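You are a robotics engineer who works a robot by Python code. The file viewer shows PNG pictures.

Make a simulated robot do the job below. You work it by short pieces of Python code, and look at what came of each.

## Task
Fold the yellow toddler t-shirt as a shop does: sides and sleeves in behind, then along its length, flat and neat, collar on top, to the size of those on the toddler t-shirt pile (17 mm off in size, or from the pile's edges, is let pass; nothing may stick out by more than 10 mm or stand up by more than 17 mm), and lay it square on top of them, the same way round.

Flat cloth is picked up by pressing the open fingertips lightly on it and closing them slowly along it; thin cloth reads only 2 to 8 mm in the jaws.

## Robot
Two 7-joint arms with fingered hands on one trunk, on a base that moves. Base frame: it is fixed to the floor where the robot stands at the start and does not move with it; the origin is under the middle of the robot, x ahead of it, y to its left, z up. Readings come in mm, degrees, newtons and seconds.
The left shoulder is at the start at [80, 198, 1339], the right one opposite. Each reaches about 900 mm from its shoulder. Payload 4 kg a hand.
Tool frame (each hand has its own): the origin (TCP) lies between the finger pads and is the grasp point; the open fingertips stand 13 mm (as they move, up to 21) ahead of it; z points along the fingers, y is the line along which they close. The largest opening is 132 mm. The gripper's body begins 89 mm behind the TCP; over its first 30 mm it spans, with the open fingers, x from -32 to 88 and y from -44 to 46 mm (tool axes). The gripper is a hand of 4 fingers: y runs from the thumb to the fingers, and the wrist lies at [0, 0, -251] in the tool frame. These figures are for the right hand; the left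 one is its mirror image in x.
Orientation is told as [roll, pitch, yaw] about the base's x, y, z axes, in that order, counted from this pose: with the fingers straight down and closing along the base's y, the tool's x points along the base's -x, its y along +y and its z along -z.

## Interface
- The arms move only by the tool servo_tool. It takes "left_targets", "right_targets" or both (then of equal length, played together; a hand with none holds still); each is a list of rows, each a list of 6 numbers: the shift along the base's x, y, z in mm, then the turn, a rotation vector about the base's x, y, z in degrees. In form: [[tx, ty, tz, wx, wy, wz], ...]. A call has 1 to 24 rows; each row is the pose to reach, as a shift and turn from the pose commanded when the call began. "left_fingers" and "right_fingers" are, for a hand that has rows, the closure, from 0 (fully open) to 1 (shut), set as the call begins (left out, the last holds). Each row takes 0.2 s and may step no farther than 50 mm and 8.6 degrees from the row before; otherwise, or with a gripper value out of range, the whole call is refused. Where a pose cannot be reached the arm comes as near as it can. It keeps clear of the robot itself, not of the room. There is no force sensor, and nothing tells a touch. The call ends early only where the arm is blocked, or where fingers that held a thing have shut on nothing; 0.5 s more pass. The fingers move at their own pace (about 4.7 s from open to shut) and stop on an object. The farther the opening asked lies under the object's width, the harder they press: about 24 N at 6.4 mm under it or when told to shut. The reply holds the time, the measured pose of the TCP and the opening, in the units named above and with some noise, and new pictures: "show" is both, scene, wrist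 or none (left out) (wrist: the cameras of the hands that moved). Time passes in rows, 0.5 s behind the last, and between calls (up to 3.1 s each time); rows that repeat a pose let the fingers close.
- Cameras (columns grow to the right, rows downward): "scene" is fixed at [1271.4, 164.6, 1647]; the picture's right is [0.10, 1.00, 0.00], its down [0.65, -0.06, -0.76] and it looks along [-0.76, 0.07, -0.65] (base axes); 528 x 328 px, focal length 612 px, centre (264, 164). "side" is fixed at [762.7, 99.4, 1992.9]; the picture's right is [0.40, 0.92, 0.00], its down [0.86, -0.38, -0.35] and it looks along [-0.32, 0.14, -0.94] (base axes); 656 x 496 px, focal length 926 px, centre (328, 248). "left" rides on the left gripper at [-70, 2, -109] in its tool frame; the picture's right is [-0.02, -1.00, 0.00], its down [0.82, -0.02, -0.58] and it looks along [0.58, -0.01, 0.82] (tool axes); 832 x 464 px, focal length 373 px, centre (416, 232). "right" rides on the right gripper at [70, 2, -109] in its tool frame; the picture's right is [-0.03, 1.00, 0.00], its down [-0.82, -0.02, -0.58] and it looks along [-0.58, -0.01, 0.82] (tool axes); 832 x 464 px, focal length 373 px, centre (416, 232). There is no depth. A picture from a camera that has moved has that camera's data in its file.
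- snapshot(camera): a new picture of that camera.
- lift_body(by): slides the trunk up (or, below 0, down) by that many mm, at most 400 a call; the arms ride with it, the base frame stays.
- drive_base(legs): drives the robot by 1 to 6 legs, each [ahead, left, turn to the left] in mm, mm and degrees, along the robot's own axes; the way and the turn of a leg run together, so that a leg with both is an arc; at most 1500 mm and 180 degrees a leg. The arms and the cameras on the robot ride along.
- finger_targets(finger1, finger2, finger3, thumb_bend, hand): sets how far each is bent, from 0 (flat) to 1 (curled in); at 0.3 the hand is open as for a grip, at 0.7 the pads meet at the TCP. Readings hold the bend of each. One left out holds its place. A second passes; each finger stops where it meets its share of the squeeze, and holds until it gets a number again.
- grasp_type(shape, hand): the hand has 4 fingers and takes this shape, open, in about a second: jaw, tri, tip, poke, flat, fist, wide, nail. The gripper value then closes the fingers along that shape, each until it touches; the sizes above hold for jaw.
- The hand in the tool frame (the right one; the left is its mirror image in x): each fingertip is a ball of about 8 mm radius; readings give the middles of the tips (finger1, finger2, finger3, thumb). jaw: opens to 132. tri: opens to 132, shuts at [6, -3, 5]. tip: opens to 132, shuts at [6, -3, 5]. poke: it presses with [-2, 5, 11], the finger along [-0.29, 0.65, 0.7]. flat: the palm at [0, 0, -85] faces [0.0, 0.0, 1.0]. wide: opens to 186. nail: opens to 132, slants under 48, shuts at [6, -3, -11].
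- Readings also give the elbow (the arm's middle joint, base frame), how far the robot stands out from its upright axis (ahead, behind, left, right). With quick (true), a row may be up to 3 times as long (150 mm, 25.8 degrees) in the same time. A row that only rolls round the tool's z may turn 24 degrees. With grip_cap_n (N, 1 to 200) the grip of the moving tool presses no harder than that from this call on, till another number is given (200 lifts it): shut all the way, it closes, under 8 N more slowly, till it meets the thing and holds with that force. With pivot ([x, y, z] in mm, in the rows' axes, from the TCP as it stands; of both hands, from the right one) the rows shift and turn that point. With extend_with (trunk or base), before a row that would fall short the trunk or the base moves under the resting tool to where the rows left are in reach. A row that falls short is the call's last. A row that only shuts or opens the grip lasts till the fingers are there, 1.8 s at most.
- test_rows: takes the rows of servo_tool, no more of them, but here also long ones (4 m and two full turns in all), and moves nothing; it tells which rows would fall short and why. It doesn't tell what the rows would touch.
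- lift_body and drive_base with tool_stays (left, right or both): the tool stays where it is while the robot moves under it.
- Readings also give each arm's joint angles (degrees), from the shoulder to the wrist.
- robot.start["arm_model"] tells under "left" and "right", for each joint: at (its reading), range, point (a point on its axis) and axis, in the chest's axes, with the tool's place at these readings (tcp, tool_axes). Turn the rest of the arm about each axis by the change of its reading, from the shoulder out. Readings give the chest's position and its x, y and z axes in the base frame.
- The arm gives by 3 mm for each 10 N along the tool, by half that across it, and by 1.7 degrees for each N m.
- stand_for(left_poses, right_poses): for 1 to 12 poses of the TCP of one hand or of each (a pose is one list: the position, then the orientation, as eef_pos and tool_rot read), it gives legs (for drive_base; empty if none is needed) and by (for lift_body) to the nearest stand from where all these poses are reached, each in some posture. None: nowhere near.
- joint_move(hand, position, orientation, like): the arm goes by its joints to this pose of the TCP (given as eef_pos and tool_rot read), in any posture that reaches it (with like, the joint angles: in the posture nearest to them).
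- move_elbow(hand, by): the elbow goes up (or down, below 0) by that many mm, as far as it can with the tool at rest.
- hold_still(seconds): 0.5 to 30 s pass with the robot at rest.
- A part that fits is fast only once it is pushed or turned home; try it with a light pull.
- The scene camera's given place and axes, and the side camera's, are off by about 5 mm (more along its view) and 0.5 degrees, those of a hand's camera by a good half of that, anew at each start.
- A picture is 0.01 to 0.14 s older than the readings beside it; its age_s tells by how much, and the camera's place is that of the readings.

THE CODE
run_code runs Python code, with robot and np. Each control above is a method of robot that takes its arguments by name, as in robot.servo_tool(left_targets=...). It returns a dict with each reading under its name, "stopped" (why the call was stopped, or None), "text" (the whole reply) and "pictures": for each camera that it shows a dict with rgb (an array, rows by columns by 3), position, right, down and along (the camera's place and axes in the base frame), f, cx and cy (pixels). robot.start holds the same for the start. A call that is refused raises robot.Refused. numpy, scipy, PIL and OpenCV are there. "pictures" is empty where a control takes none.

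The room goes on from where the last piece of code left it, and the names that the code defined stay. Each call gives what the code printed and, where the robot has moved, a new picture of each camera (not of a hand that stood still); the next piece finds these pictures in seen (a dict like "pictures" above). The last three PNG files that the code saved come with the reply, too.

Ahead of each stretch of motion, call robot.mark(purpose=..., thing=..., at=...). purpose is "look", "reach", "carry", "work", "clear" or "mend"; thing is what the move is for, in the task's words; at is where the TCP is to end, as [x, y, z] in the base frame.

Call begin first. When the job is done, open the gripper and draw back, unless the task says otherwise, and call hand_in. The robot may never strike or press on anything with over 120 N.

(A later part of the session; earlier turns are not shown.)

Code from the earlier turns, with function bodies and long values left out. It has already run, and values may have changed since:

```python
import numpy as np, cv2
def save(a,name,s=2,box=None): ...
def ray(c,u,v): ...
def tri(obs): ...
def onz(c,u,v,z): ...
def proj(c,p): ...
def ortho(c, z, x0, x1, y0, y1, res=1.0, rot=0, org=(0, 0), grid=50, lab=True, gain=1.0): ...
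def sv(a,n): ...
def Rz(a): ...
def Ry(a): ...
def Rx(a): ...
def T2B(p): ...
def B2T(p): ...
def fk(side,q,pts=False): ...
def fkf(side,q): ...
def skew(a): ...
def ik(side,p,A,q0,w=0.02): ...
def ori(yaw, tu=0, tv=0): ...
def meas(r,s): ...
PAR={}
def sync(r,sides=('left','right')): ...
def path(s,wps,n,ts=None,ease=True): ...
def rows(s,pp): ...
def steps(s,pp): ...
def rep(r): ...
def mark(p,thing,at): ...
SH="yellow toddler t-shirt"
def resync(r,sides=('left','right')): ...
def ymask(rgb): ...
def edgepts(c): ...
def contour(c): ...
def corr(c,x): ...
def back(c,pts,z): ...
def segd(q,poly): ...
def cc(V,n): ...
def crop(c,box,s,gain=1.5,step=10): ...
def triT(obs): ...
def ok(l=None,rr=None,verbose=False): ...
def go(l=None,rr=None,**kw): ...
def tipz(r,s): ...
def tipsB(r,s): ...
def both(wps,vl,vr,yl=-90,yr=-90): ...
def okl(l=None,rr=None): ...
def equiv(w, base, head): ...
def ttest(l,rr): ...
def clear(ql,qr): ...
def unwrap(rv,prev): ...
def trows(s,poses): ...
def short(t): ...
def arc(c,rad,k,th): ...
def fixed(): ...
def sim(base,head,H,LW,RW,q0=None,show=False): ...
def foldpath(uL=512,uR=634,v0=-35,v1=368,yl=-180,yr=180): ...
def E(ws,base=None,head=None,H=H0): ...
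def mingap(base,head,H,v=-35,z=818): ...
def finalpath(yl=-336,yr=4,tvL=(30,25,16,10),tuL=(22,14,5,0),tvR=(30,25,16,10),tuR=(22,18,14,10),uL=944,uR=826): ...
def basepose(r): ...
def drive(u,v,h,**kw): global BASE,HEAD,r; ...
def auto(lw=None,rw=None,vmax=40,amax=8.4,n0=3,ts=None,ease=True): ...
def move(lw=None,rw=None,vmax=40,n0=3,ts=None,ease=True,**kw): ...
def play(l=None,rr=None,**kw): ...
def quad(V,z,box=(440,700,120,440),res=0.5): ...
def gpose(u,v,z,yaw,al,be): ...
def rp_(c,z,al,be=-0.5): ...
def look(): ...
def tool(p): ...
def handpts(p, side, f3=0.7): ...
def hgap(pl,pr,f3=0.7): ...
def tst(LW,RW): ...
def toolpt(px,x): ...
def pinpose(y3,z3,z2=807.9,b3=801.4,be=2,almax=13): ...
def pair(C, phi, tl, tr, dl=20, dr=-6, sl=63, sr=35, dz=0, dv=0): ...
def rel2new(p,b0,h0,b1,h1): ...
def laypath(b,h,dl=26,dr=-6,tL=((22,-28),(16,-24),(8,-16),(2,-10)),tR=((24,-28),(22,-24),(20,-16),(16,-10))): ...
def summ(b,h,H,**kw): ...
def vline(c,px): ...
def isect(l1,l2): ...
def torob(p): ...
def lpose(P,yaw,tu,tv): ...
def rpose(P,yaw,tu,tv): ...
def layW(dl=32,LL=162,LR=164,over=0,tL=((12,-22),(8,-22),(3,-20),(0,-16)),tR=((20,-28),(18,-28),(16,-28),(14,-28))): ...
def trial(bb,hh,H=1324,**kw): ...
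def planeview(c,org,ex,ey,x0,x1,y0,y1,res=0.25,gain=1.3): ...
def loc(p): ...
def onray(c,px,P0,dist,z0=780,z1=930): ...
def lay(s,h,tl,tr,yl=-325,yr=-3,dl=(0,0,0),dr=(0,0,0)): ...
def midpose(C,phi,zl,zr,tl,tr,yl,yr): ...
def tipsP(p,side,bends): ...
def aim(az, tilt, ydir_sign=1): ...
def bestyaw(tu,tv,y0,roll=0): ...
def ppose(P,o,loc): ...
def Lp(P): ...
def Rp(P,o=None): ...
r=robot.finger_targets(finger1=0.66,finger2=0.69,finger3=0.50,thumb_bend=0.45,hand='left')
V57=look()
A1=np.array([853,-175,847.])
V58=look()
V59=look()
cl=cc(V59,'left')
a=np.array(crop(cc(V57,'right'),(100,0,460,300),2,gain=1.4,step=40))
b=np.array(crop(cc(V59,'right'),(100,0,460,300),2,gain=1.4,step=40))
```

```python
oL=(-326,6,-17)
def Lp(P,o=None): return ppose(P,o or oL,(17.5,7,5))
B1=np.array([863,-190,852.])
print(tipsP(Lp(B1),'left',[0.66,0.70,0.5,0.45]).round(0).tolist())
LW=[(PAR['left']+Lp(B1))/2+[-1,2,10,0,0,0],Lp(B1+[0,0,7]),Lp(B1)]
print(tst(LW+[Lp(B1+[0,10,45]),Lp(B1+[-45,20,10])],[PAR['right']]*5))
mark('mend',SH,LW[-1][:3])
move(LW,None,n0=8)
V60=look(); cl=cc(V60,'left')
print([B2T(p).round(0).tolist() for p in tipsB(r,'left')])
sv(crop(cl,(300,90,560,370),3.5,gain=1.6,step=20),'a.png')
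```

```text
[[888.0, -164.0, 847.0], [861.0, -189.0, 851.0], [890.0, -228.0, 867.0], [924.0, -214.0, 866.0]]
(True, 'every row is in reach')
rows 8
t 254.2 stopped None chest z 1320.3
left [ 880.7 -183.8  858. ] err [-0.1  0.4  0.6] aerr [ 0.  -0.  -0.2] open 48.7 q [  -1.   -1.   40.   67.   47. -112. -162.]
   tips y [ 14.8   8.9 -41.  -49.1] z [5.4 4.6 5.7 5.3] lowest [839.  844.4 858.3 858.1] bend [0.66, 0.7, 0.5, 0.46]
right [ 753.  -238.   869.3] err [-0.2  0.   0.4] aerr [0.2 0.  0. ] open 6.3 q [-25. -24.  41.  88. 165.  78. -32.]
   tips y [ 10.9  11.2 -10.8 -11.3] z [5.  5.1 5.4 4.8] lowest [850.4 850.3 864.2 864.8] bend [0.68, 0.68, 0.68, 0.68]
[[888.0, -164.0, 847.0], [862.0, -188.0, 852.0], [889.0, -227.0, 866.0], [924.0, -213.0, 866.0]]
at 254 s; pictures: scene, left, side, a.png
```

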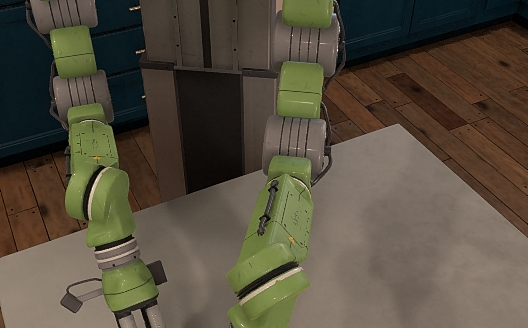

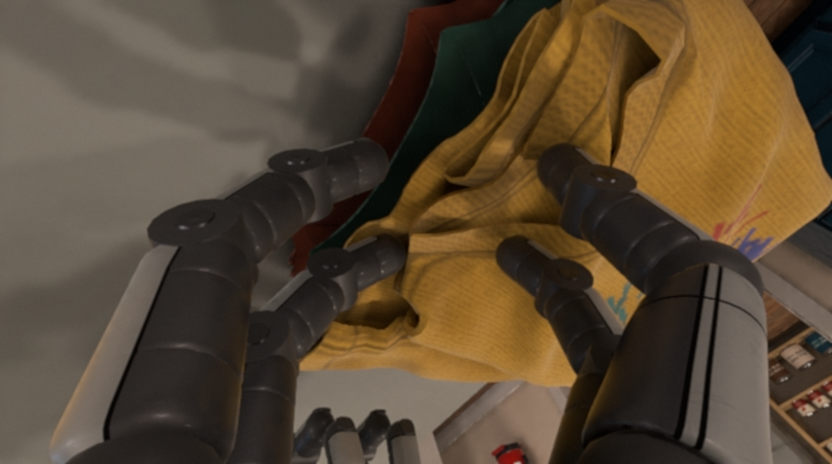

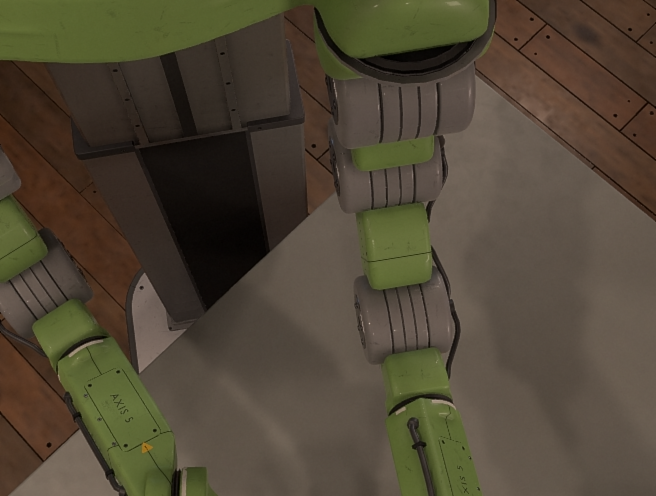

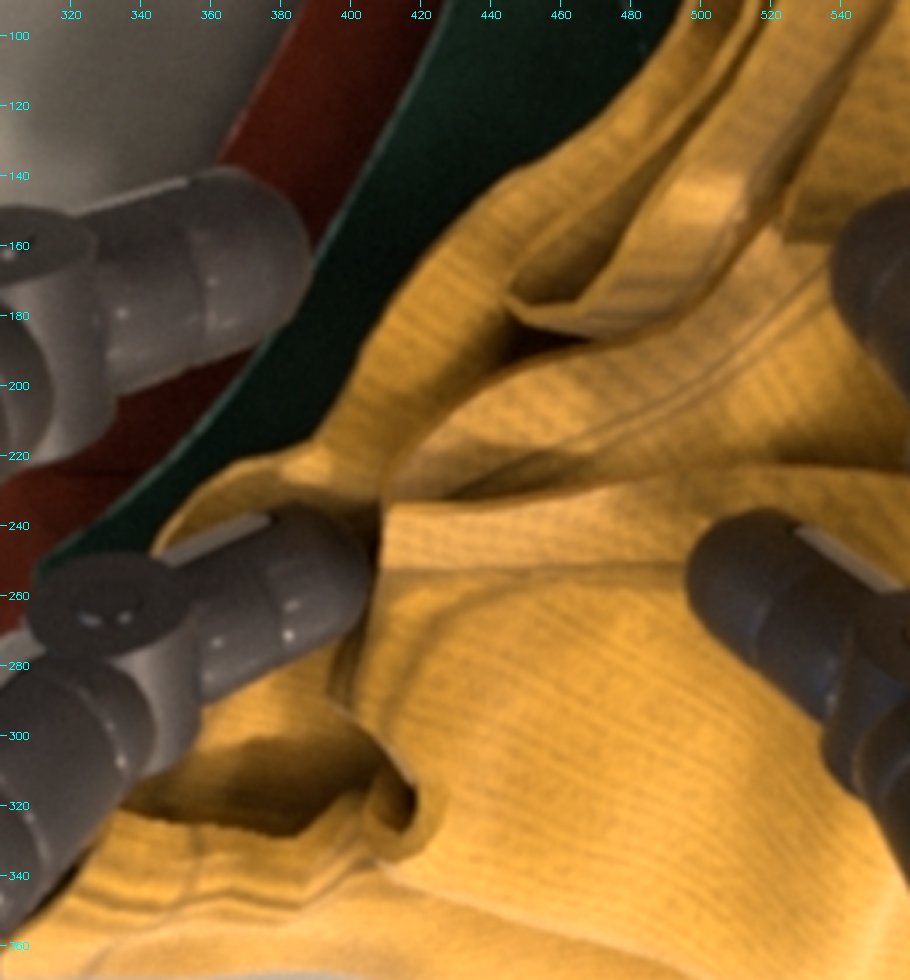

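```python
r=robot.finger_targets(finger1=0.64,finger2=0.70,finger3=0.72,thumb_bend=0.45,hand='left')
r=robot.hold_still(seconds=1.2)
V61=look(); cl=cc(V61,'left')
print(r['left_bend'],r['left_fingertips'],[B2T(p).round(0).tolist() for p in tipsB(r,'left')])
sv(crop(cl,(300,90,560,370),3.5,gain=1.6,step=20),'a.png')
```

```text
[0.64, 0.7, 0.7, 0.46] [[-18.3, 17.8, 5.6], [18.0, 7.6, 4.9], [17.7, -8.1, 5.7], [-18.9, -49.1, 5.3]] [[887.0, -162.0, 845.0], [862.0, -190.0, 852.0], [871.0, -202.0, 856.0], [924.0, -214.0, 866.0]]
at 257 s; pictures: scene, left, side, a.png
```

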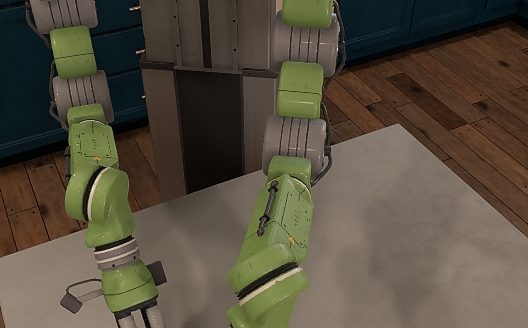

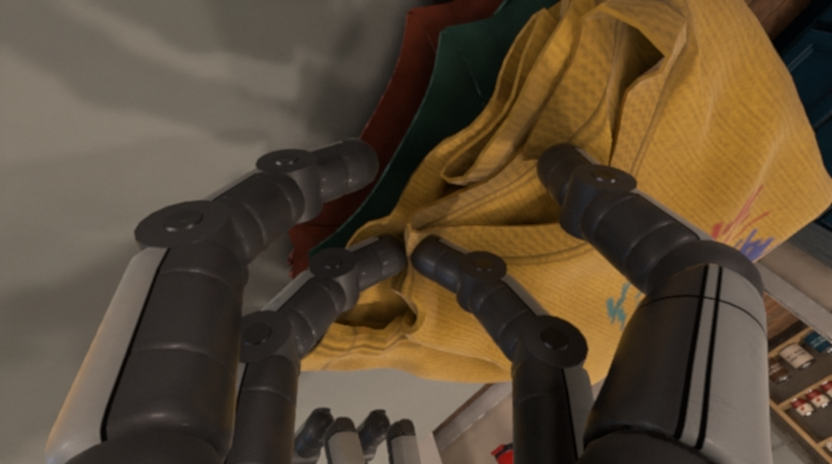

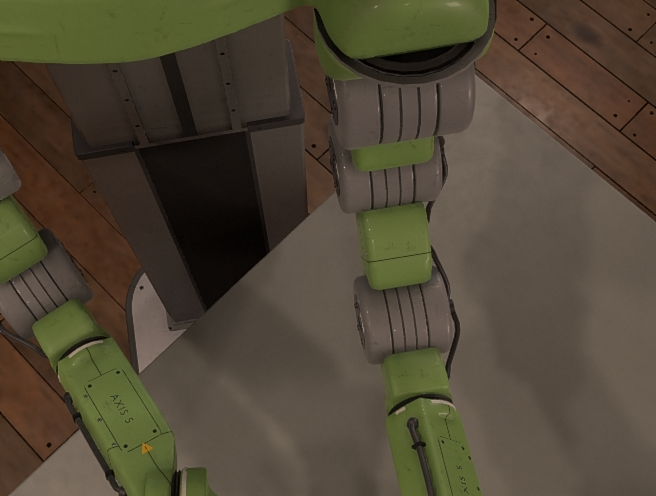

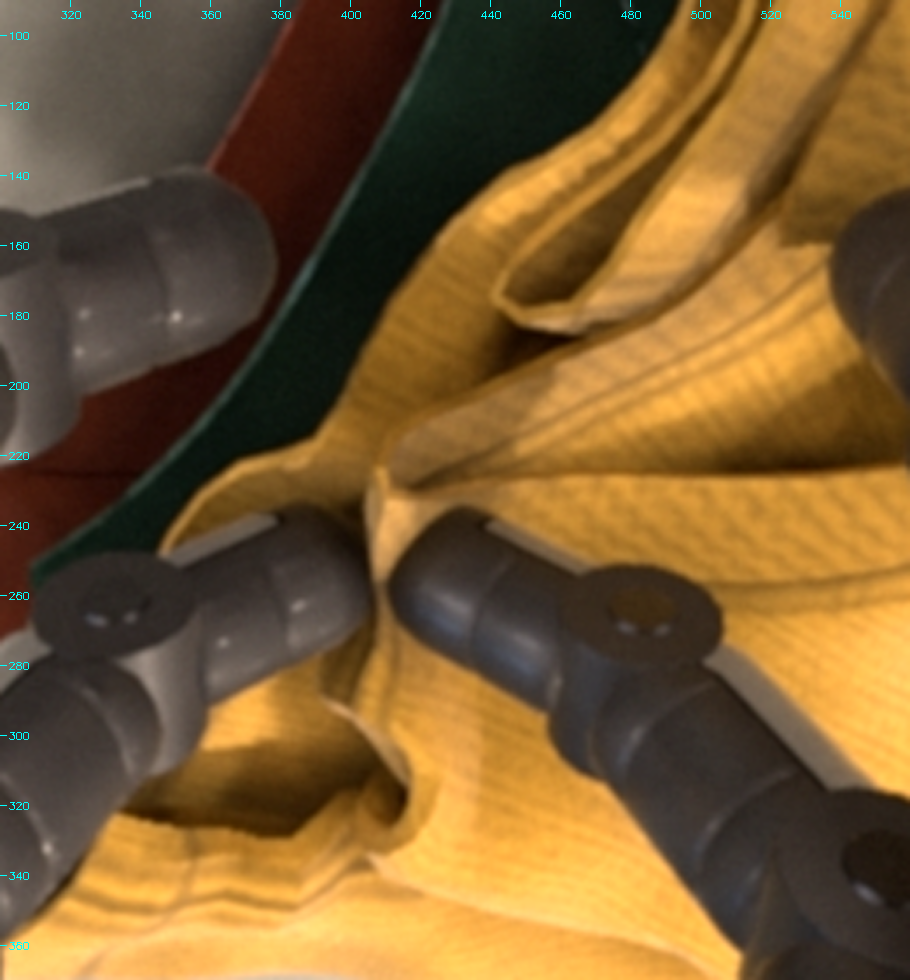

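```python
B2=B1+[2,4,42]
mark('mend',SH,Lp(B2)[:3])
move([Lp(B1+[0,0,14]),Lp(B2)],None,n0=7)
V62=look(); cl=cc(V62,'left'); cr=cc(V62,'right')
sv(crop(cl,(280,90,560,420),3,gain=1.6,step=20),'a.png')
sv(crop(cr,(100,0,460,320),2.6,gain=1.6,step=20),'b.png')
```

```text
rows 7
t 259.2 stopped None chest z 1320.2
left [ 882.9 -180.8  899.1] err [ 0.1 -0.7 -0.3] aerr [ 0.  -0.  -0.2] open 52.1 q [  -0.   -2.   46.   68.   52. -120. -157.]
   tips y [ 17.8  10.   -6.9 -49.1] z [5.6 5.9 4.1 5.3] lowest [879.  884.  890.7 899.2] bend [0.64, 0.69, 0.71, 0.46]
right [ 753.1 -238.4  869. ] err [-0.1 -0.4  0.1] aerr [ 0.3  0.  -0. ] open 6.3 q [-25. -24.  41.  88. 165.  78. -32.]
   tips y [ 10.9  11.2 -10.8 -11.3] z [5.  5.1 5.4 4.8] lowest [850.1 850.  863.9 864.5] bend [0.68, 0.68, 0.68, 0.68]
at 259 s; pictures: scene, left, side, a.png, b.png
```

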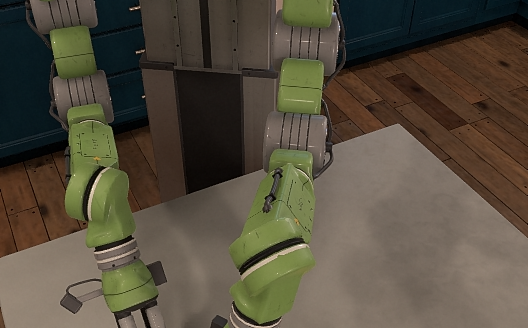

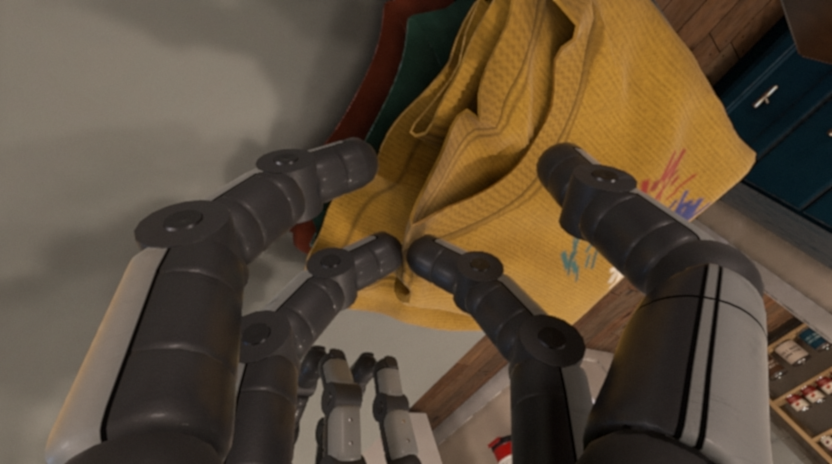

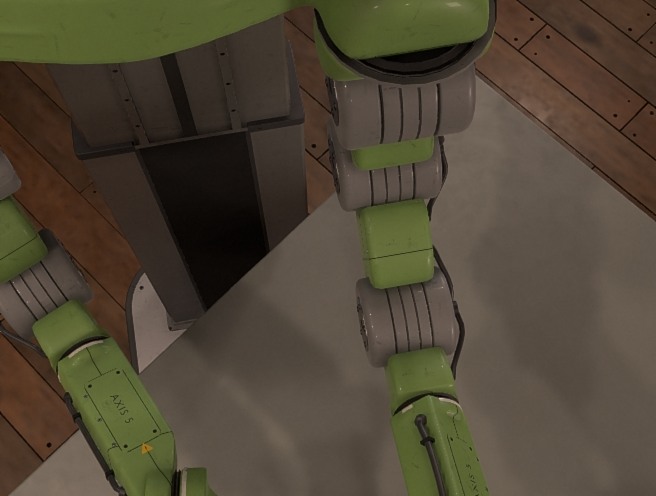

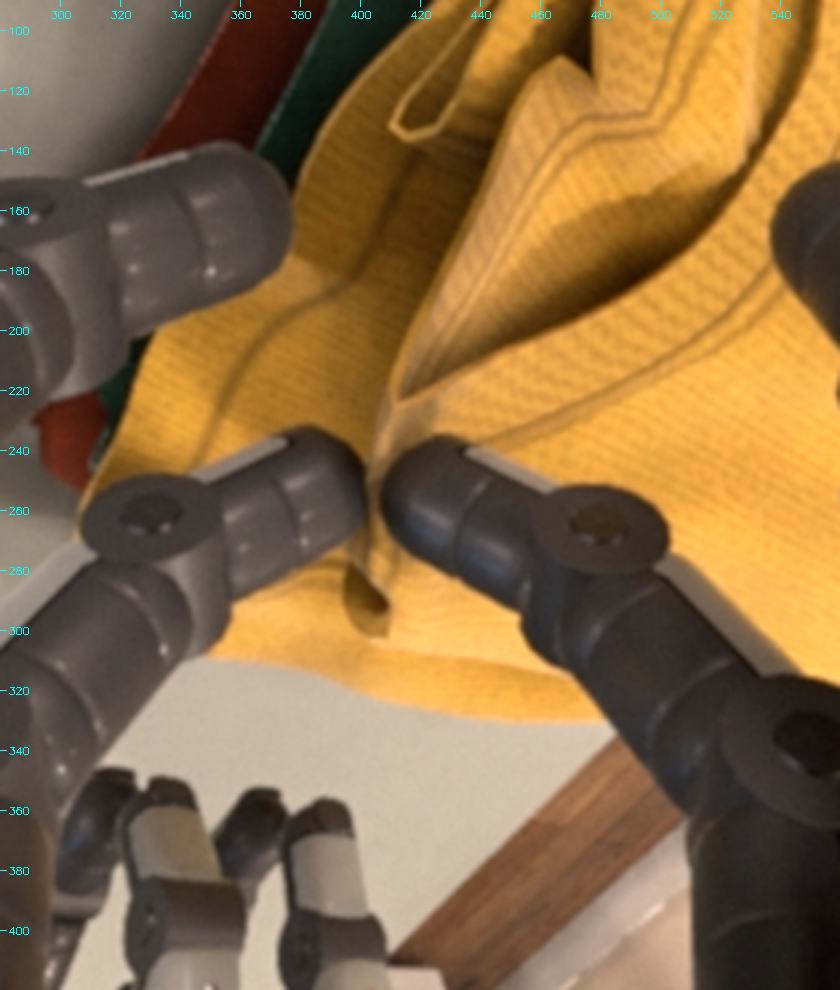

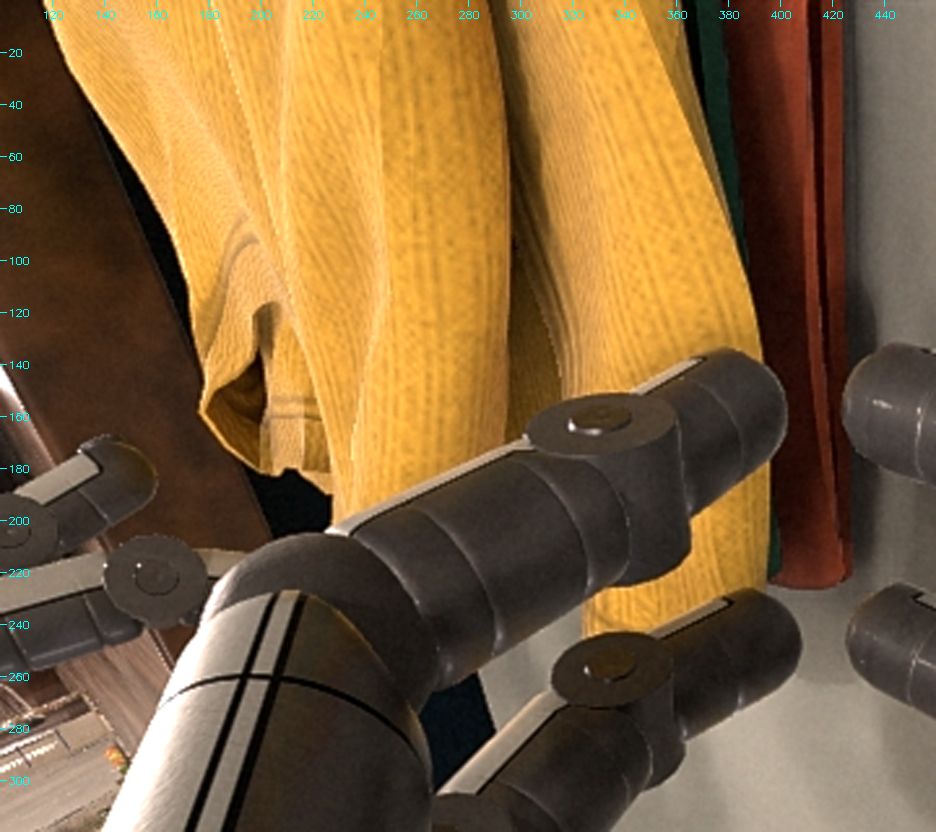

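```python
for z in (842,848,854):
    print(z,'hem wall R',back(cr,[(397,215),(394,140),(380,75),(352,0)],z)[:,:2].round(0).tolist(),'L',back(cl,[(352,309),(390,315),(440,328),(482,330)],z)[:,:2].round(0).tolist())
for z in (822,828,834): print(z,'green',back(cr,[(400,219),(385,80),(376,0)],z)[:,:2].round(0).tolist())
for z in (850,856,862): print(z,'flap edge',back(cr,[(324,243),(314,150),(303,105),(295,70)],z)[:,:2].round(0).tolist())
for z in (860,868,876): print(z,'collar edge',back(cr,[(293,170),(296,100),(293,40),(288,0)],z)[:,:2].round(0).tolist(),back(cl,[(405,303),(440,309),(468,315)],z)[:,:2].round(0).tolist())
```

```text
842 hem wall R [[789.0, -209.0], [788.0, -247.0], [793.0, -273.0], [804.0, -298.0]] L [[780.0, -232.0], [782.0, -261.0], [780.0, -309.0], [788.0, -350.0]]
848 hem wall R [[783.0, -214.0], [782.0, -251.0], [787.0, -275.0], [798.0, -298.0]] L [[786.0, -227.0], [788.0, -255.0], [786.0, -302.0], [793.0, -341.0]]
854 hem wall R [[777.0, -220.0], [776.0, -254.0], [781.0, -277.0], [791.0, -299.0]] L [[792.0, -223.0], [793.0, -249.0], [792.0, -294.0], [799.0, -332.0]]
822 green [[806.0, -189.0], [810.0, -265.0], [812.0, -296.0]]
828 green [[800.0, -194.0], [804.0, -267.0], [806.0, -297.0]]
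834 green [[795.0, -200.0], [798.0, -269.0], [800.0, -297.0]]
850 flap edge [[845.0, -170.0], [836.0, -233.0], [838.0, -255.0], [838.0, -271.0]]
856 flap edge [[836.0, -178.0], [827.0, -238.0], [828.0, -259.0], [829.0, -273.0]]
862 flap edge [[826.0, -186.0], [818.0, -242.0], [819.0, -262.0], [820.0, -275.0]]
860 collar edge [[843.0, -224.0], [827.0, -262.0], [820.0, -286.0], [818.0, -299.0]] [[811.0, -247.0], [814.0, -273.0], [815.0, -298.0]]
868 collar edge [[829.0, -232.0], [814.0, -266.0], [808.0, -288.0], [806.0, -300.0]] [[818.0, -239.0], [820.0, -264.0], [821.0, -288.0]]
876 collar edge [[815.0, -239.0], [801.0, -270.0], [796.0, -290.0], [794.0, -300.0]] [[825.0, -231.0], [827.0, -255.0], [828.0, -277.0]]
at 259 s; pictures: none, as the robot has not moved
```

```python
oR=(90,42,0)
RW=[Rp((769,-249,847)),Rp((781,-249,850)),Rp((792,-249,855)),Rp((805,-249,856))]
print([hgap(PAR['left'],b_)[0] for b_ in RW],tst([PAR['left']]*4,RW))
mark('mend',SH,RW[-1][:3])
move(None,RW,n0=12)
V63=look(); cl=cc(V63,'left'); cr=cc(V63,'right')
sv(crop(cl,(280,90,560,420),3,gain=1.6,step=20),'a.png')
sv(crop(cr,(200,0,560,320),2.6,gain=1.6,step=20),'b.png')
```

```text
[np.float64(62.1), np.float64(52.2), np.float64(43.5), np.float64(32.7)] (True, 'every row is in reach')
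rows 12
t 262.6 stopped None chest z 1320.2
left [ 883.1 -180.8  899.1] err [ 0.3 -0.6 -0.3] aerr [ 0.  -0.  -0.2] open 52.1 q [  -0.   -2.   46.   68.   52. -120. -157.]
   tips y [ 17.8  10.   -6.9 -49.1] z [5.6 5.9 4.1 5.3] lowest [879.  884.  890.7 899.2] bend [0.64, 0.69, 0.71, 0.46]
right [ 810.1 -249.3  867.6] err [ 0.3 -0.3  0.5] aerr [ 0.   0.4 -0.5] open 6.3 q [-25.  -4.  19.  92. 164.  78. -31.]
   tips y [ 10.9  11.2 -10.8 -11.3] z [5.  5.1 5.4 4.8] lowest [848.6 848.4 862.7 863.5] bend [0.68, 0.68, 0.68, 0.68]
at 263 s; pictures: scene, right, side, a.png, b.png
```

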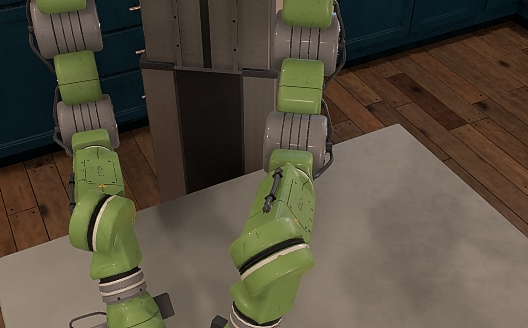

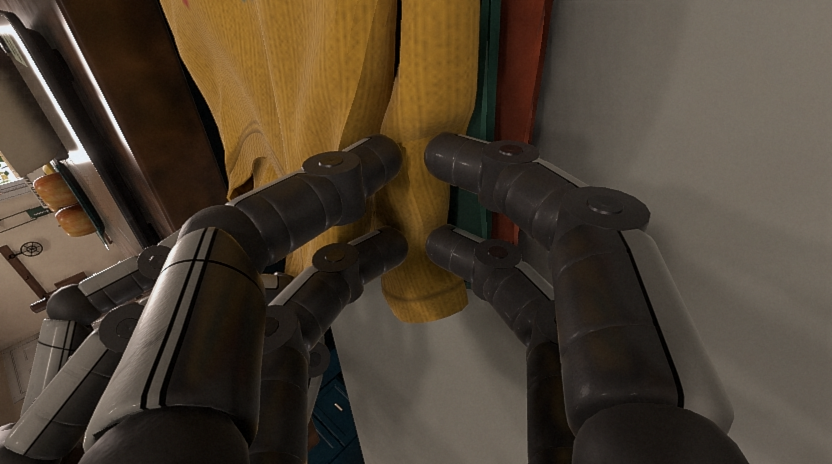

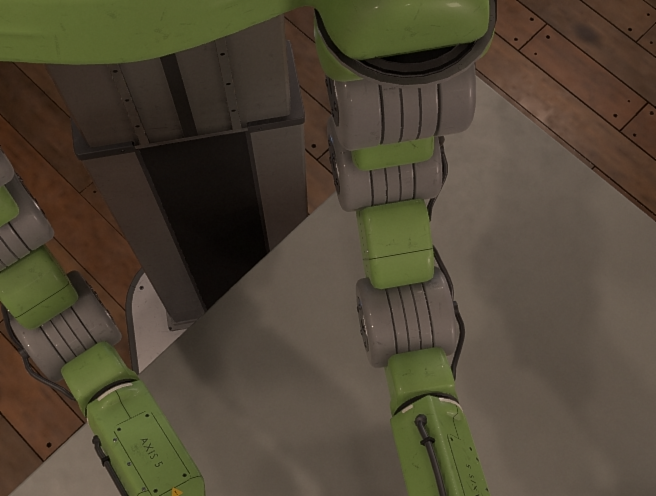

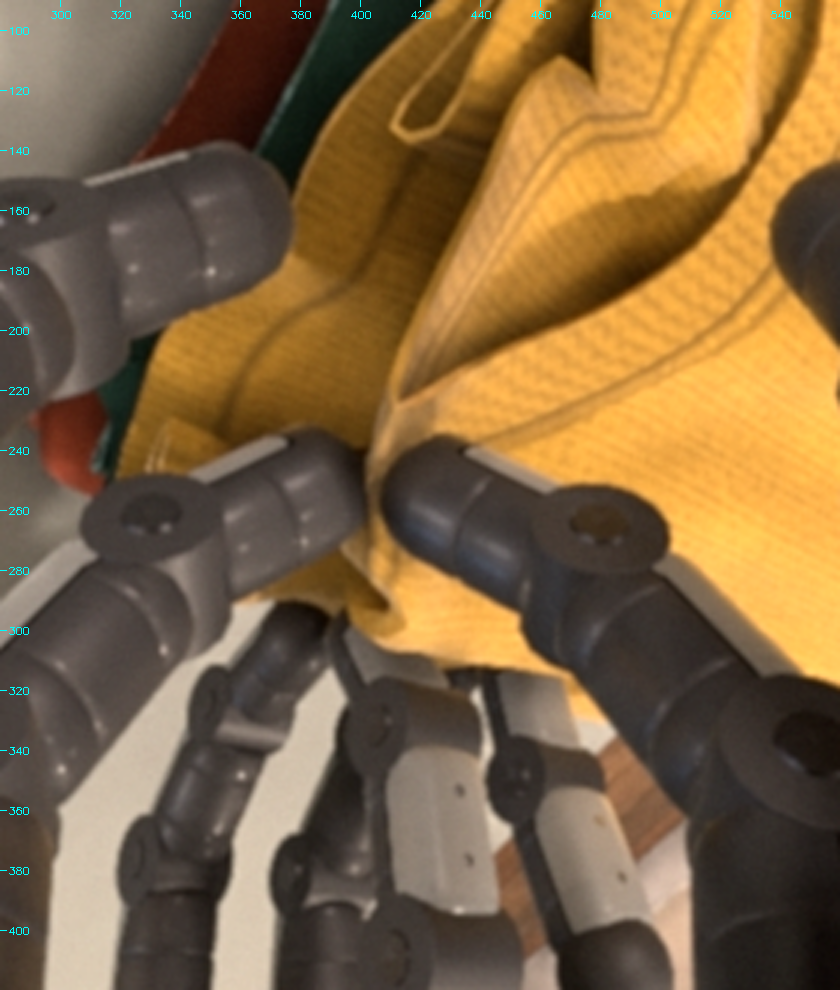

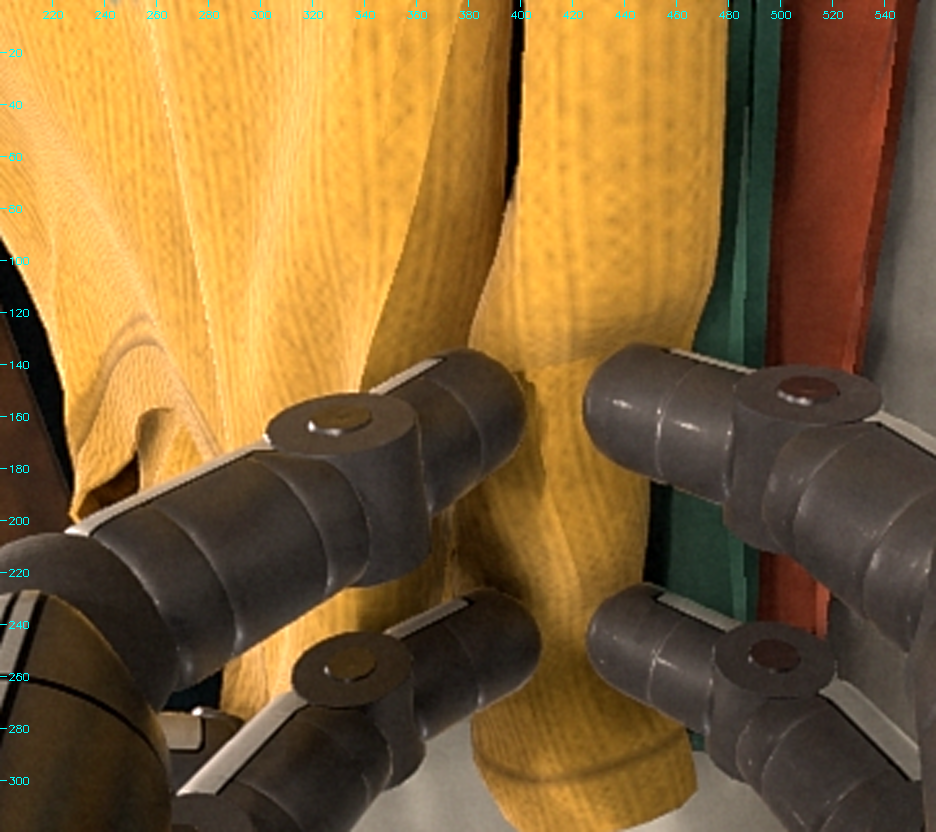

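```python
RW=[Rp((790,-247,861)),Rp((768,-240,866))]
mark('mend',SH,RW[-1][:3])
move(None,RW,n0=6)
V64=look(); cl=cc(V64,'left'); cr=cc(V64,'right')
sv(crop(cl,(280,90,560,420),3,gain=1.6,step=20),'a.png')
sv(crop(cr,(150,0,510,320),2.6,gain=1.6,step=20),'b.png')
```

```text
rows 6
t 264.2 stopped None chest z 1320.2
left [ 883.  -180.9  899.1] err [ 0.2 -0.7 -0.3] aerr [ 0.  -0.  -0.2] open 52.1 q [  -0.   -2.   46.   68.   52. -120. -157.]
   tips y [ 17.8  10.   -6.9 -49.1] z [5.6 5.9 4.1 5.3] lowest [879.  884.  890.7 899.2] bend [0.64, 0.69, 0.71, 0.46]
right [ 773.4 -240.2  878.4] err [ 0.6 -0.2  1.3] aerr [-0.1  0.4 -0.5] open 6.3 q [-26. -11.  21. 100. 163.  81. -32.]
   tips y [ 10.9  11.2 -10.8 -11.3] z [5.  5.1 5.4 4.8] lowest [859.5 859.1 873.5 874.3] bend [0.68, 0.68, 0.68, 0.68]
at 264 s; pictures: scene, right, side, a.png, b.png
```

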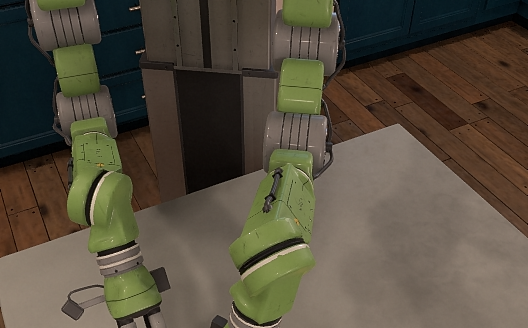

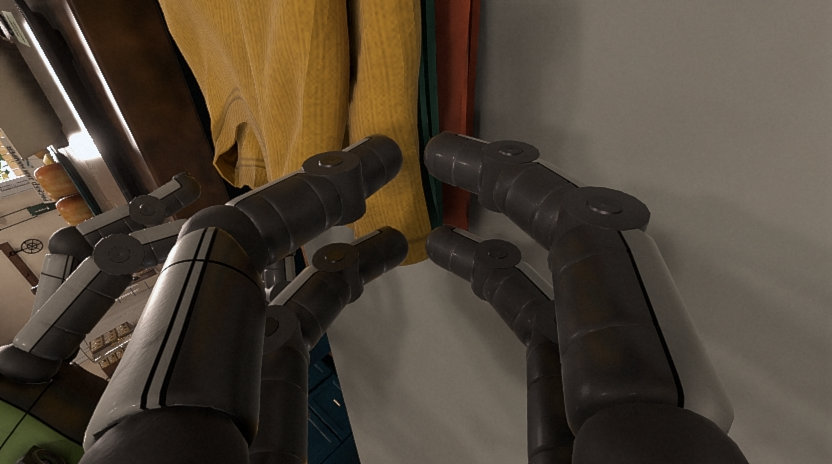

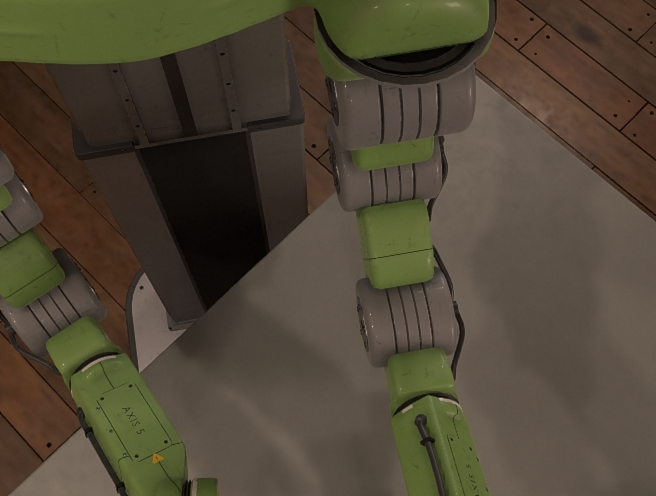

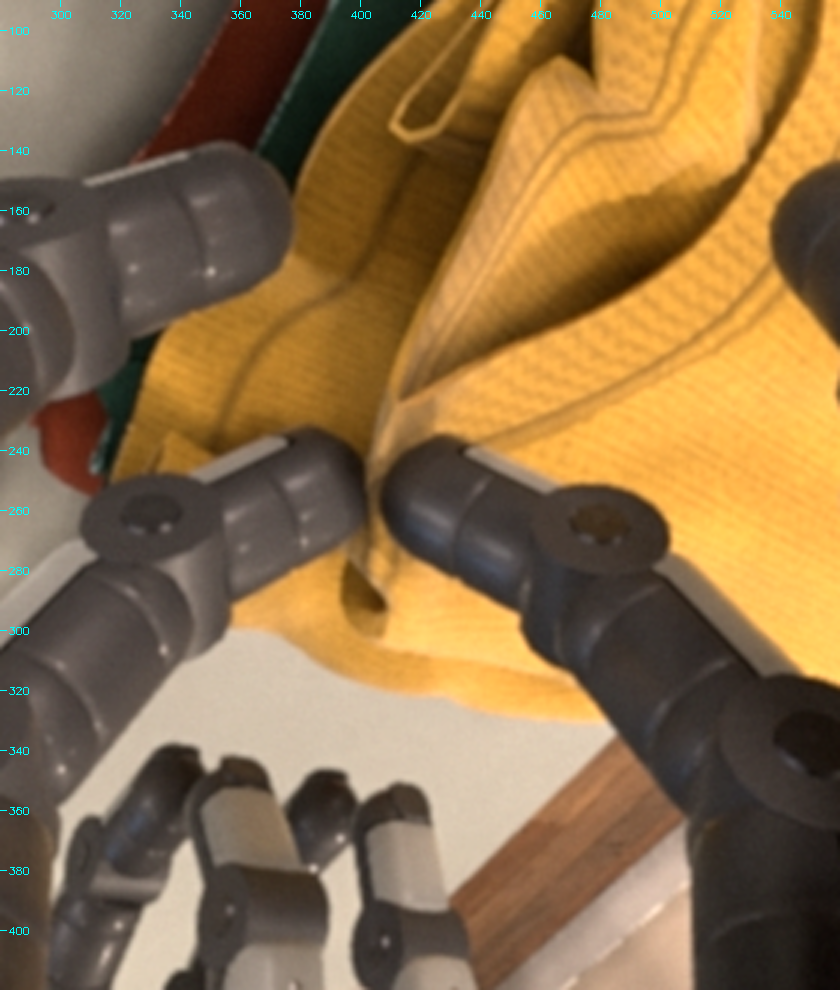

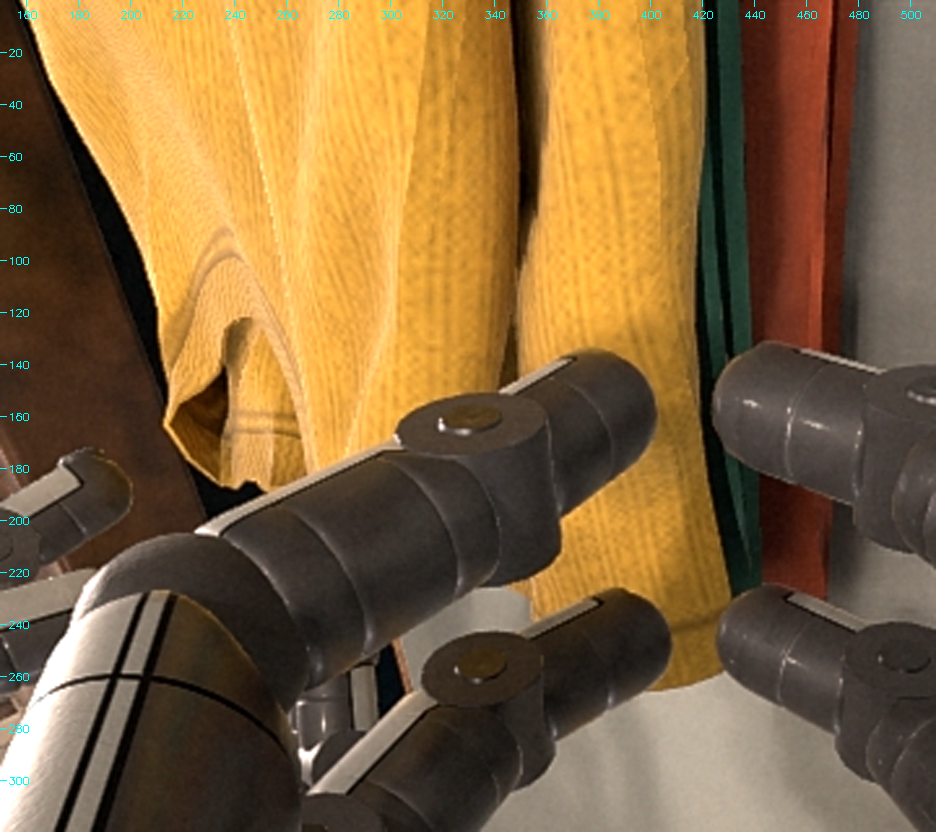

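```python
print(B2T(cl['position']).round(0),B2T(cr['position']).round(0))
for z in (838,842,846,850):
    print(z,'wall R',back(cr,[(431,235),(421,180),(417,120),(421,50),(420,0)],z)[:,:2].round(0).tolist())
for z in (850,856,862,868):
    print(z,'top R',back(cr,[(353,228),(349,120),(358,70),(362,0)],z)[:,:2].round(0).tolist(),'L',back(cl,[(357,299),(375,303),(400,317),(430,321),(482,329),(335,234)],z)[:,:2].round(0).tolist())
for z in (822,828,834): print(z,'green',back(cr,[(443,220),(437,100),(435,0)],z)[:,:2].round(0).tolist())
```

```text
[ 932. -113.  998.] [ 700. -309.  959.]
838 wall R [[801.0, -195.0], [807.0, -225.0], [808.0, -254.0], [805.0, -283.0], [805.0, -299.0]]
842 wall R [[797.0, -199.0], [803.0, -228.0], [804.0, -256.0], [801.0, -283.0], [801.0, -300.0]]
846 wall R [[794.0, -203.0], [799.0, -231.0], [801.0, -258.0], [798.0, -284.0], [798.0, -300.0]]
850 wall R [[790.0, -207.0], [796.0, -234.0], [797.0, -260.0], [794.0, -285.0], [794.0, -300.0]]
850 top R [[851.0, -184.0], [840.0, -251.0], [830.0, -274.0], [823.0, -300.0]] L [[797.0, -224.0], [797.0, -237.0], [790.0, -261.0], [792.0, -286.0], [796.0, -336.0], [835.0, -188.0]]
856 top R [[842.0, -191.0], [833.0, -254.0], [823.0, -276.0], [816.0, -300.0]] L [[802.0, -219.0], [802.0, -232.0], [796.0, -255.0], [798.0, -279.0], [802.0, -327.0], [839.0, -185.0]]
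862 top R [[834.0, -198.0], [825.0, -257.0], [815.0, -278.0], [809.0, -301.0]] L [[808.0, -215.0], [808.0, -227.0], [801.0, -249.0], [804.0, -272.0], [807.0, -318.0], [843.0, -182.0]]
868 top R [[826.0, -205.0], [817.0, -261.0], [808.0, -280.0], [803.0, -301.0]] L [[813.0, -210.0], [813.0, -222.0], [807.0, -243.0], [809.0, -265.0], [813.0, -309.0], [847.0, -179.0]]
822 green [[805.0, -194.0], [810.0, -259.0], [811.0, -298.0]]
828 green [[800.0, -199.0], [805.0, -261.0], [806.0, -299.0]]
834 green [[796.0, -204.0], [800.0, -263.0], [801.0, -299.0]]
at 264 s; pictures: none, as the robot has not moved
```

```python
B3=B2+[7,3,14]
RW=[Rp((788,-237,868)),Rp((802,-236,866)),Rp((812,-236,859)),Rp((821,-236,855.5))]
LW=[Lp(B3)]*4
print([hgap(a_,b_)[0] for a_,b_ in zip(LW,RW)],tst(LW,RW))
mark('mend',SH,RW[-1][:3])
move(LW,RW,n0=12)
V65=look(); cl=cc(V65,'left'); cr=cc(V65,'right')
sv(crop(cl,(280,90,560,420),3,gain=1.6,step=20),'a.png')
sv(crop(cr,(200,0,560,350),2.6,gain=1.6,step=20),'b.png')
```

```text
[np.float64(47.2), np.float64(35.0), np.float64(27.3), np.float64(19.8)] (True, 'every row is in reach')
rows 12
t 267.1 stopped None chest z 1320.2
left [ 889.8 -177.6  913.1] err [-0.  -0.5 -0.3] aerr [ 0.  -0.  -0.2] open 52.1 q [   1.   -1.   48.   67.   53. -123. -156.]
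   tips y [ 17.8  10.   -6.9 -49.1] z [5.6 5.9 4.1 5.3] lowest [893.  898.  904.7 913.2] bend [0.64, 0.69, 0.71, 0.46]
right [ 826.  -236.7  867.7] err [ 0.1 -0.7  1.1] aerr [-0.1  0.4 -0.5] open 6.3 q [-27.  -1.  19.  89. 163.  77. -29.]
   tips y [ 10.9  11.2 -10.8 -11.3] z [5.  5.1 5.4 4.8] lowest [848.8 848.4 862.8 863.6] bend [0.68, 0.68, 0.68, 0.68]
at 267 s; pictures: scene, right, left, side, a.png, b.png
```

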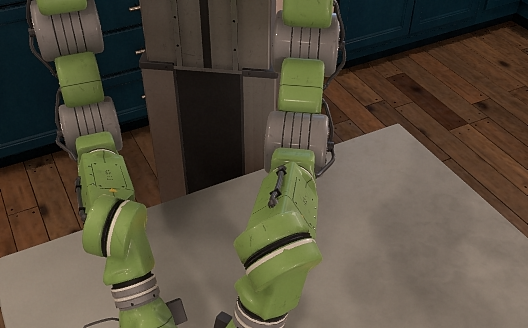

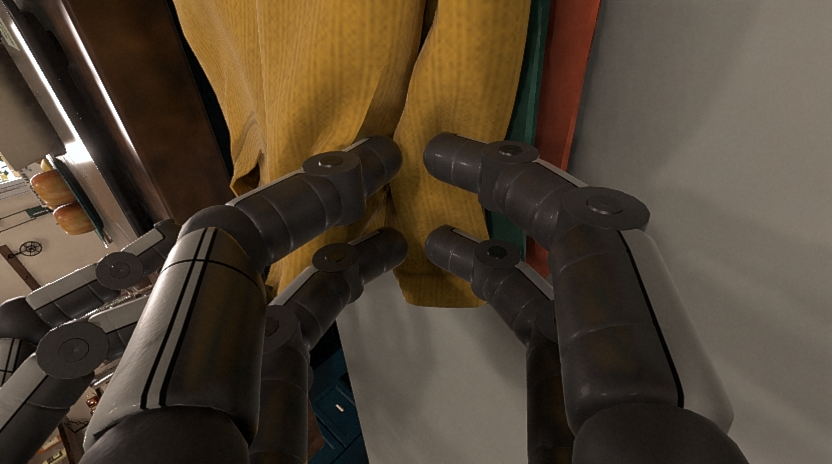

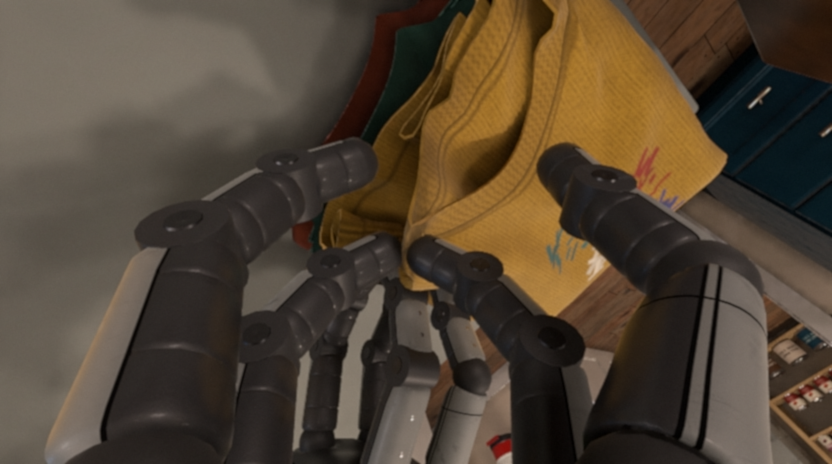

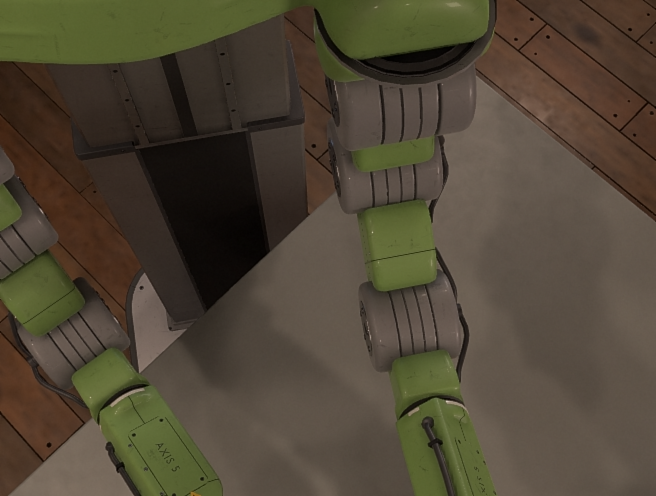

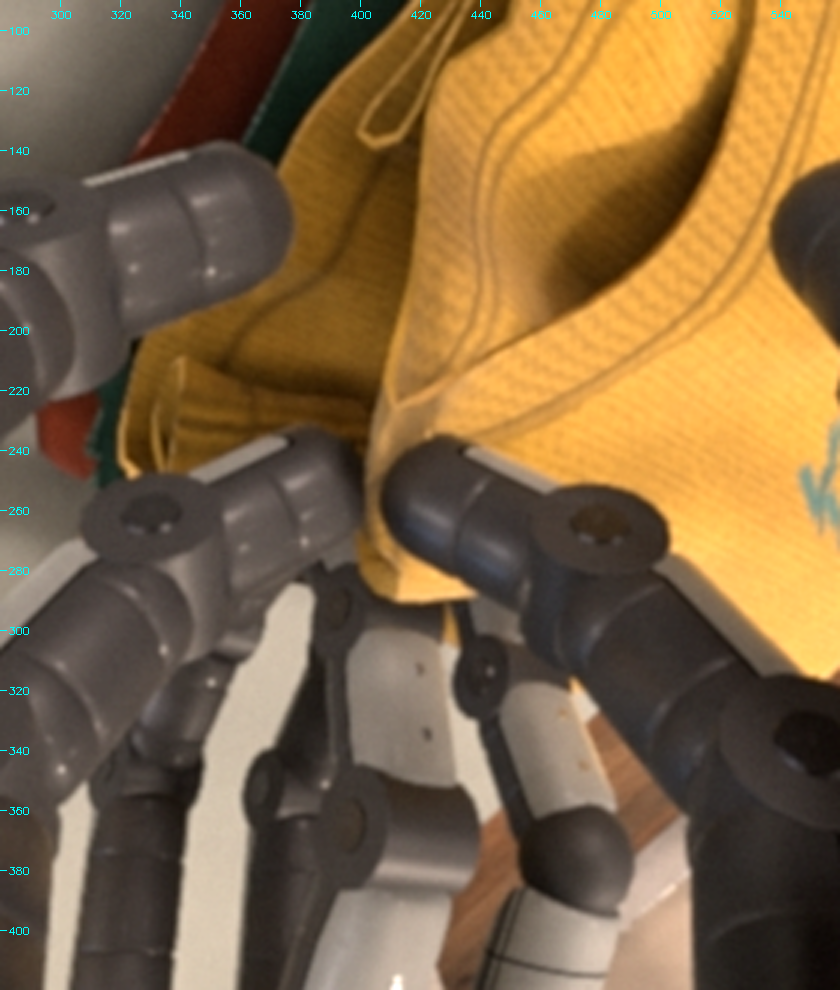

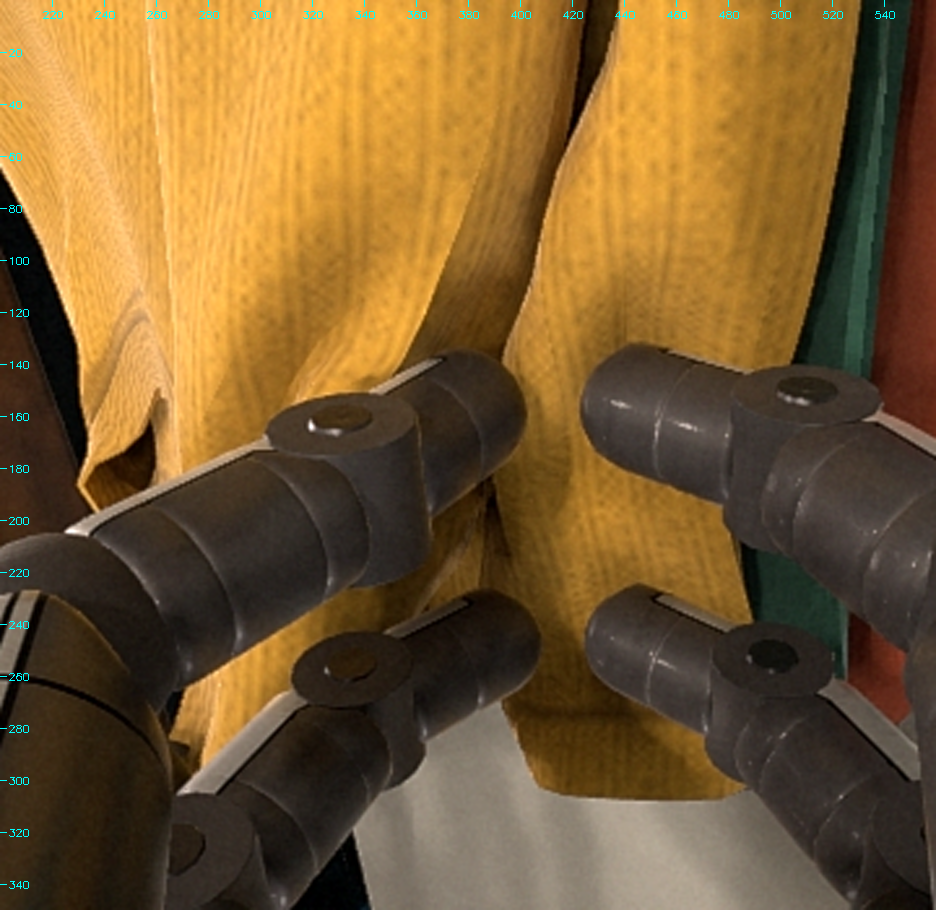

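```python
RW=[Rp((817,-236,866)),Rp((795,-240,874)),Rp((752,-250,880))]
mark('clear',SH,RW[-1][:3])
move(None,RW,n0=8)
V66=look(); cl=cc(V66,'left'); cr=cc(V66,'right')
sv(crop(cl,(280,0,760,420),2.2,gain=1.6,step=20),'a.png')
sv(crop(cr,(130,0,490,320),2.6,gain=1.6,step=20),'b.png')
```

```text
rows 8
t 269.6 stopped None chest z 1320.2
left [ 890.1 -177.6  913. ] err [ 0.3 -0.4 -0.4] aerr [ 0.  -0.  -0.2] open 52.1 q [   1.   -1.   48.   67.   53. -123. -156.]
   tips y [ 17.8  10.   -6.9 -49.1] z [5.6 5.9 4.1 5.3] lowest [892.9 897.9 904.6 913.1] bend [0.64, 0.69, 0.71, 0.46]
right [ 757.7 -250.3  892.3] err [ 0.8 -0.3  1.2] aerr [ 0.   0.4 -0.5] open 6.1 q [-23. -14.  23. 103. 163.  85. -35.]
   tips y [ 10.9  11.2 -10.8 -11.3] z [5.  5.1 5.4 4.8] lowest [873.3 873.1 887.4 888.2] bend [0.68, 0.68, 0.68, 0.68]
at 270 s; pictures: scene, right, side, a.png, b.png
```

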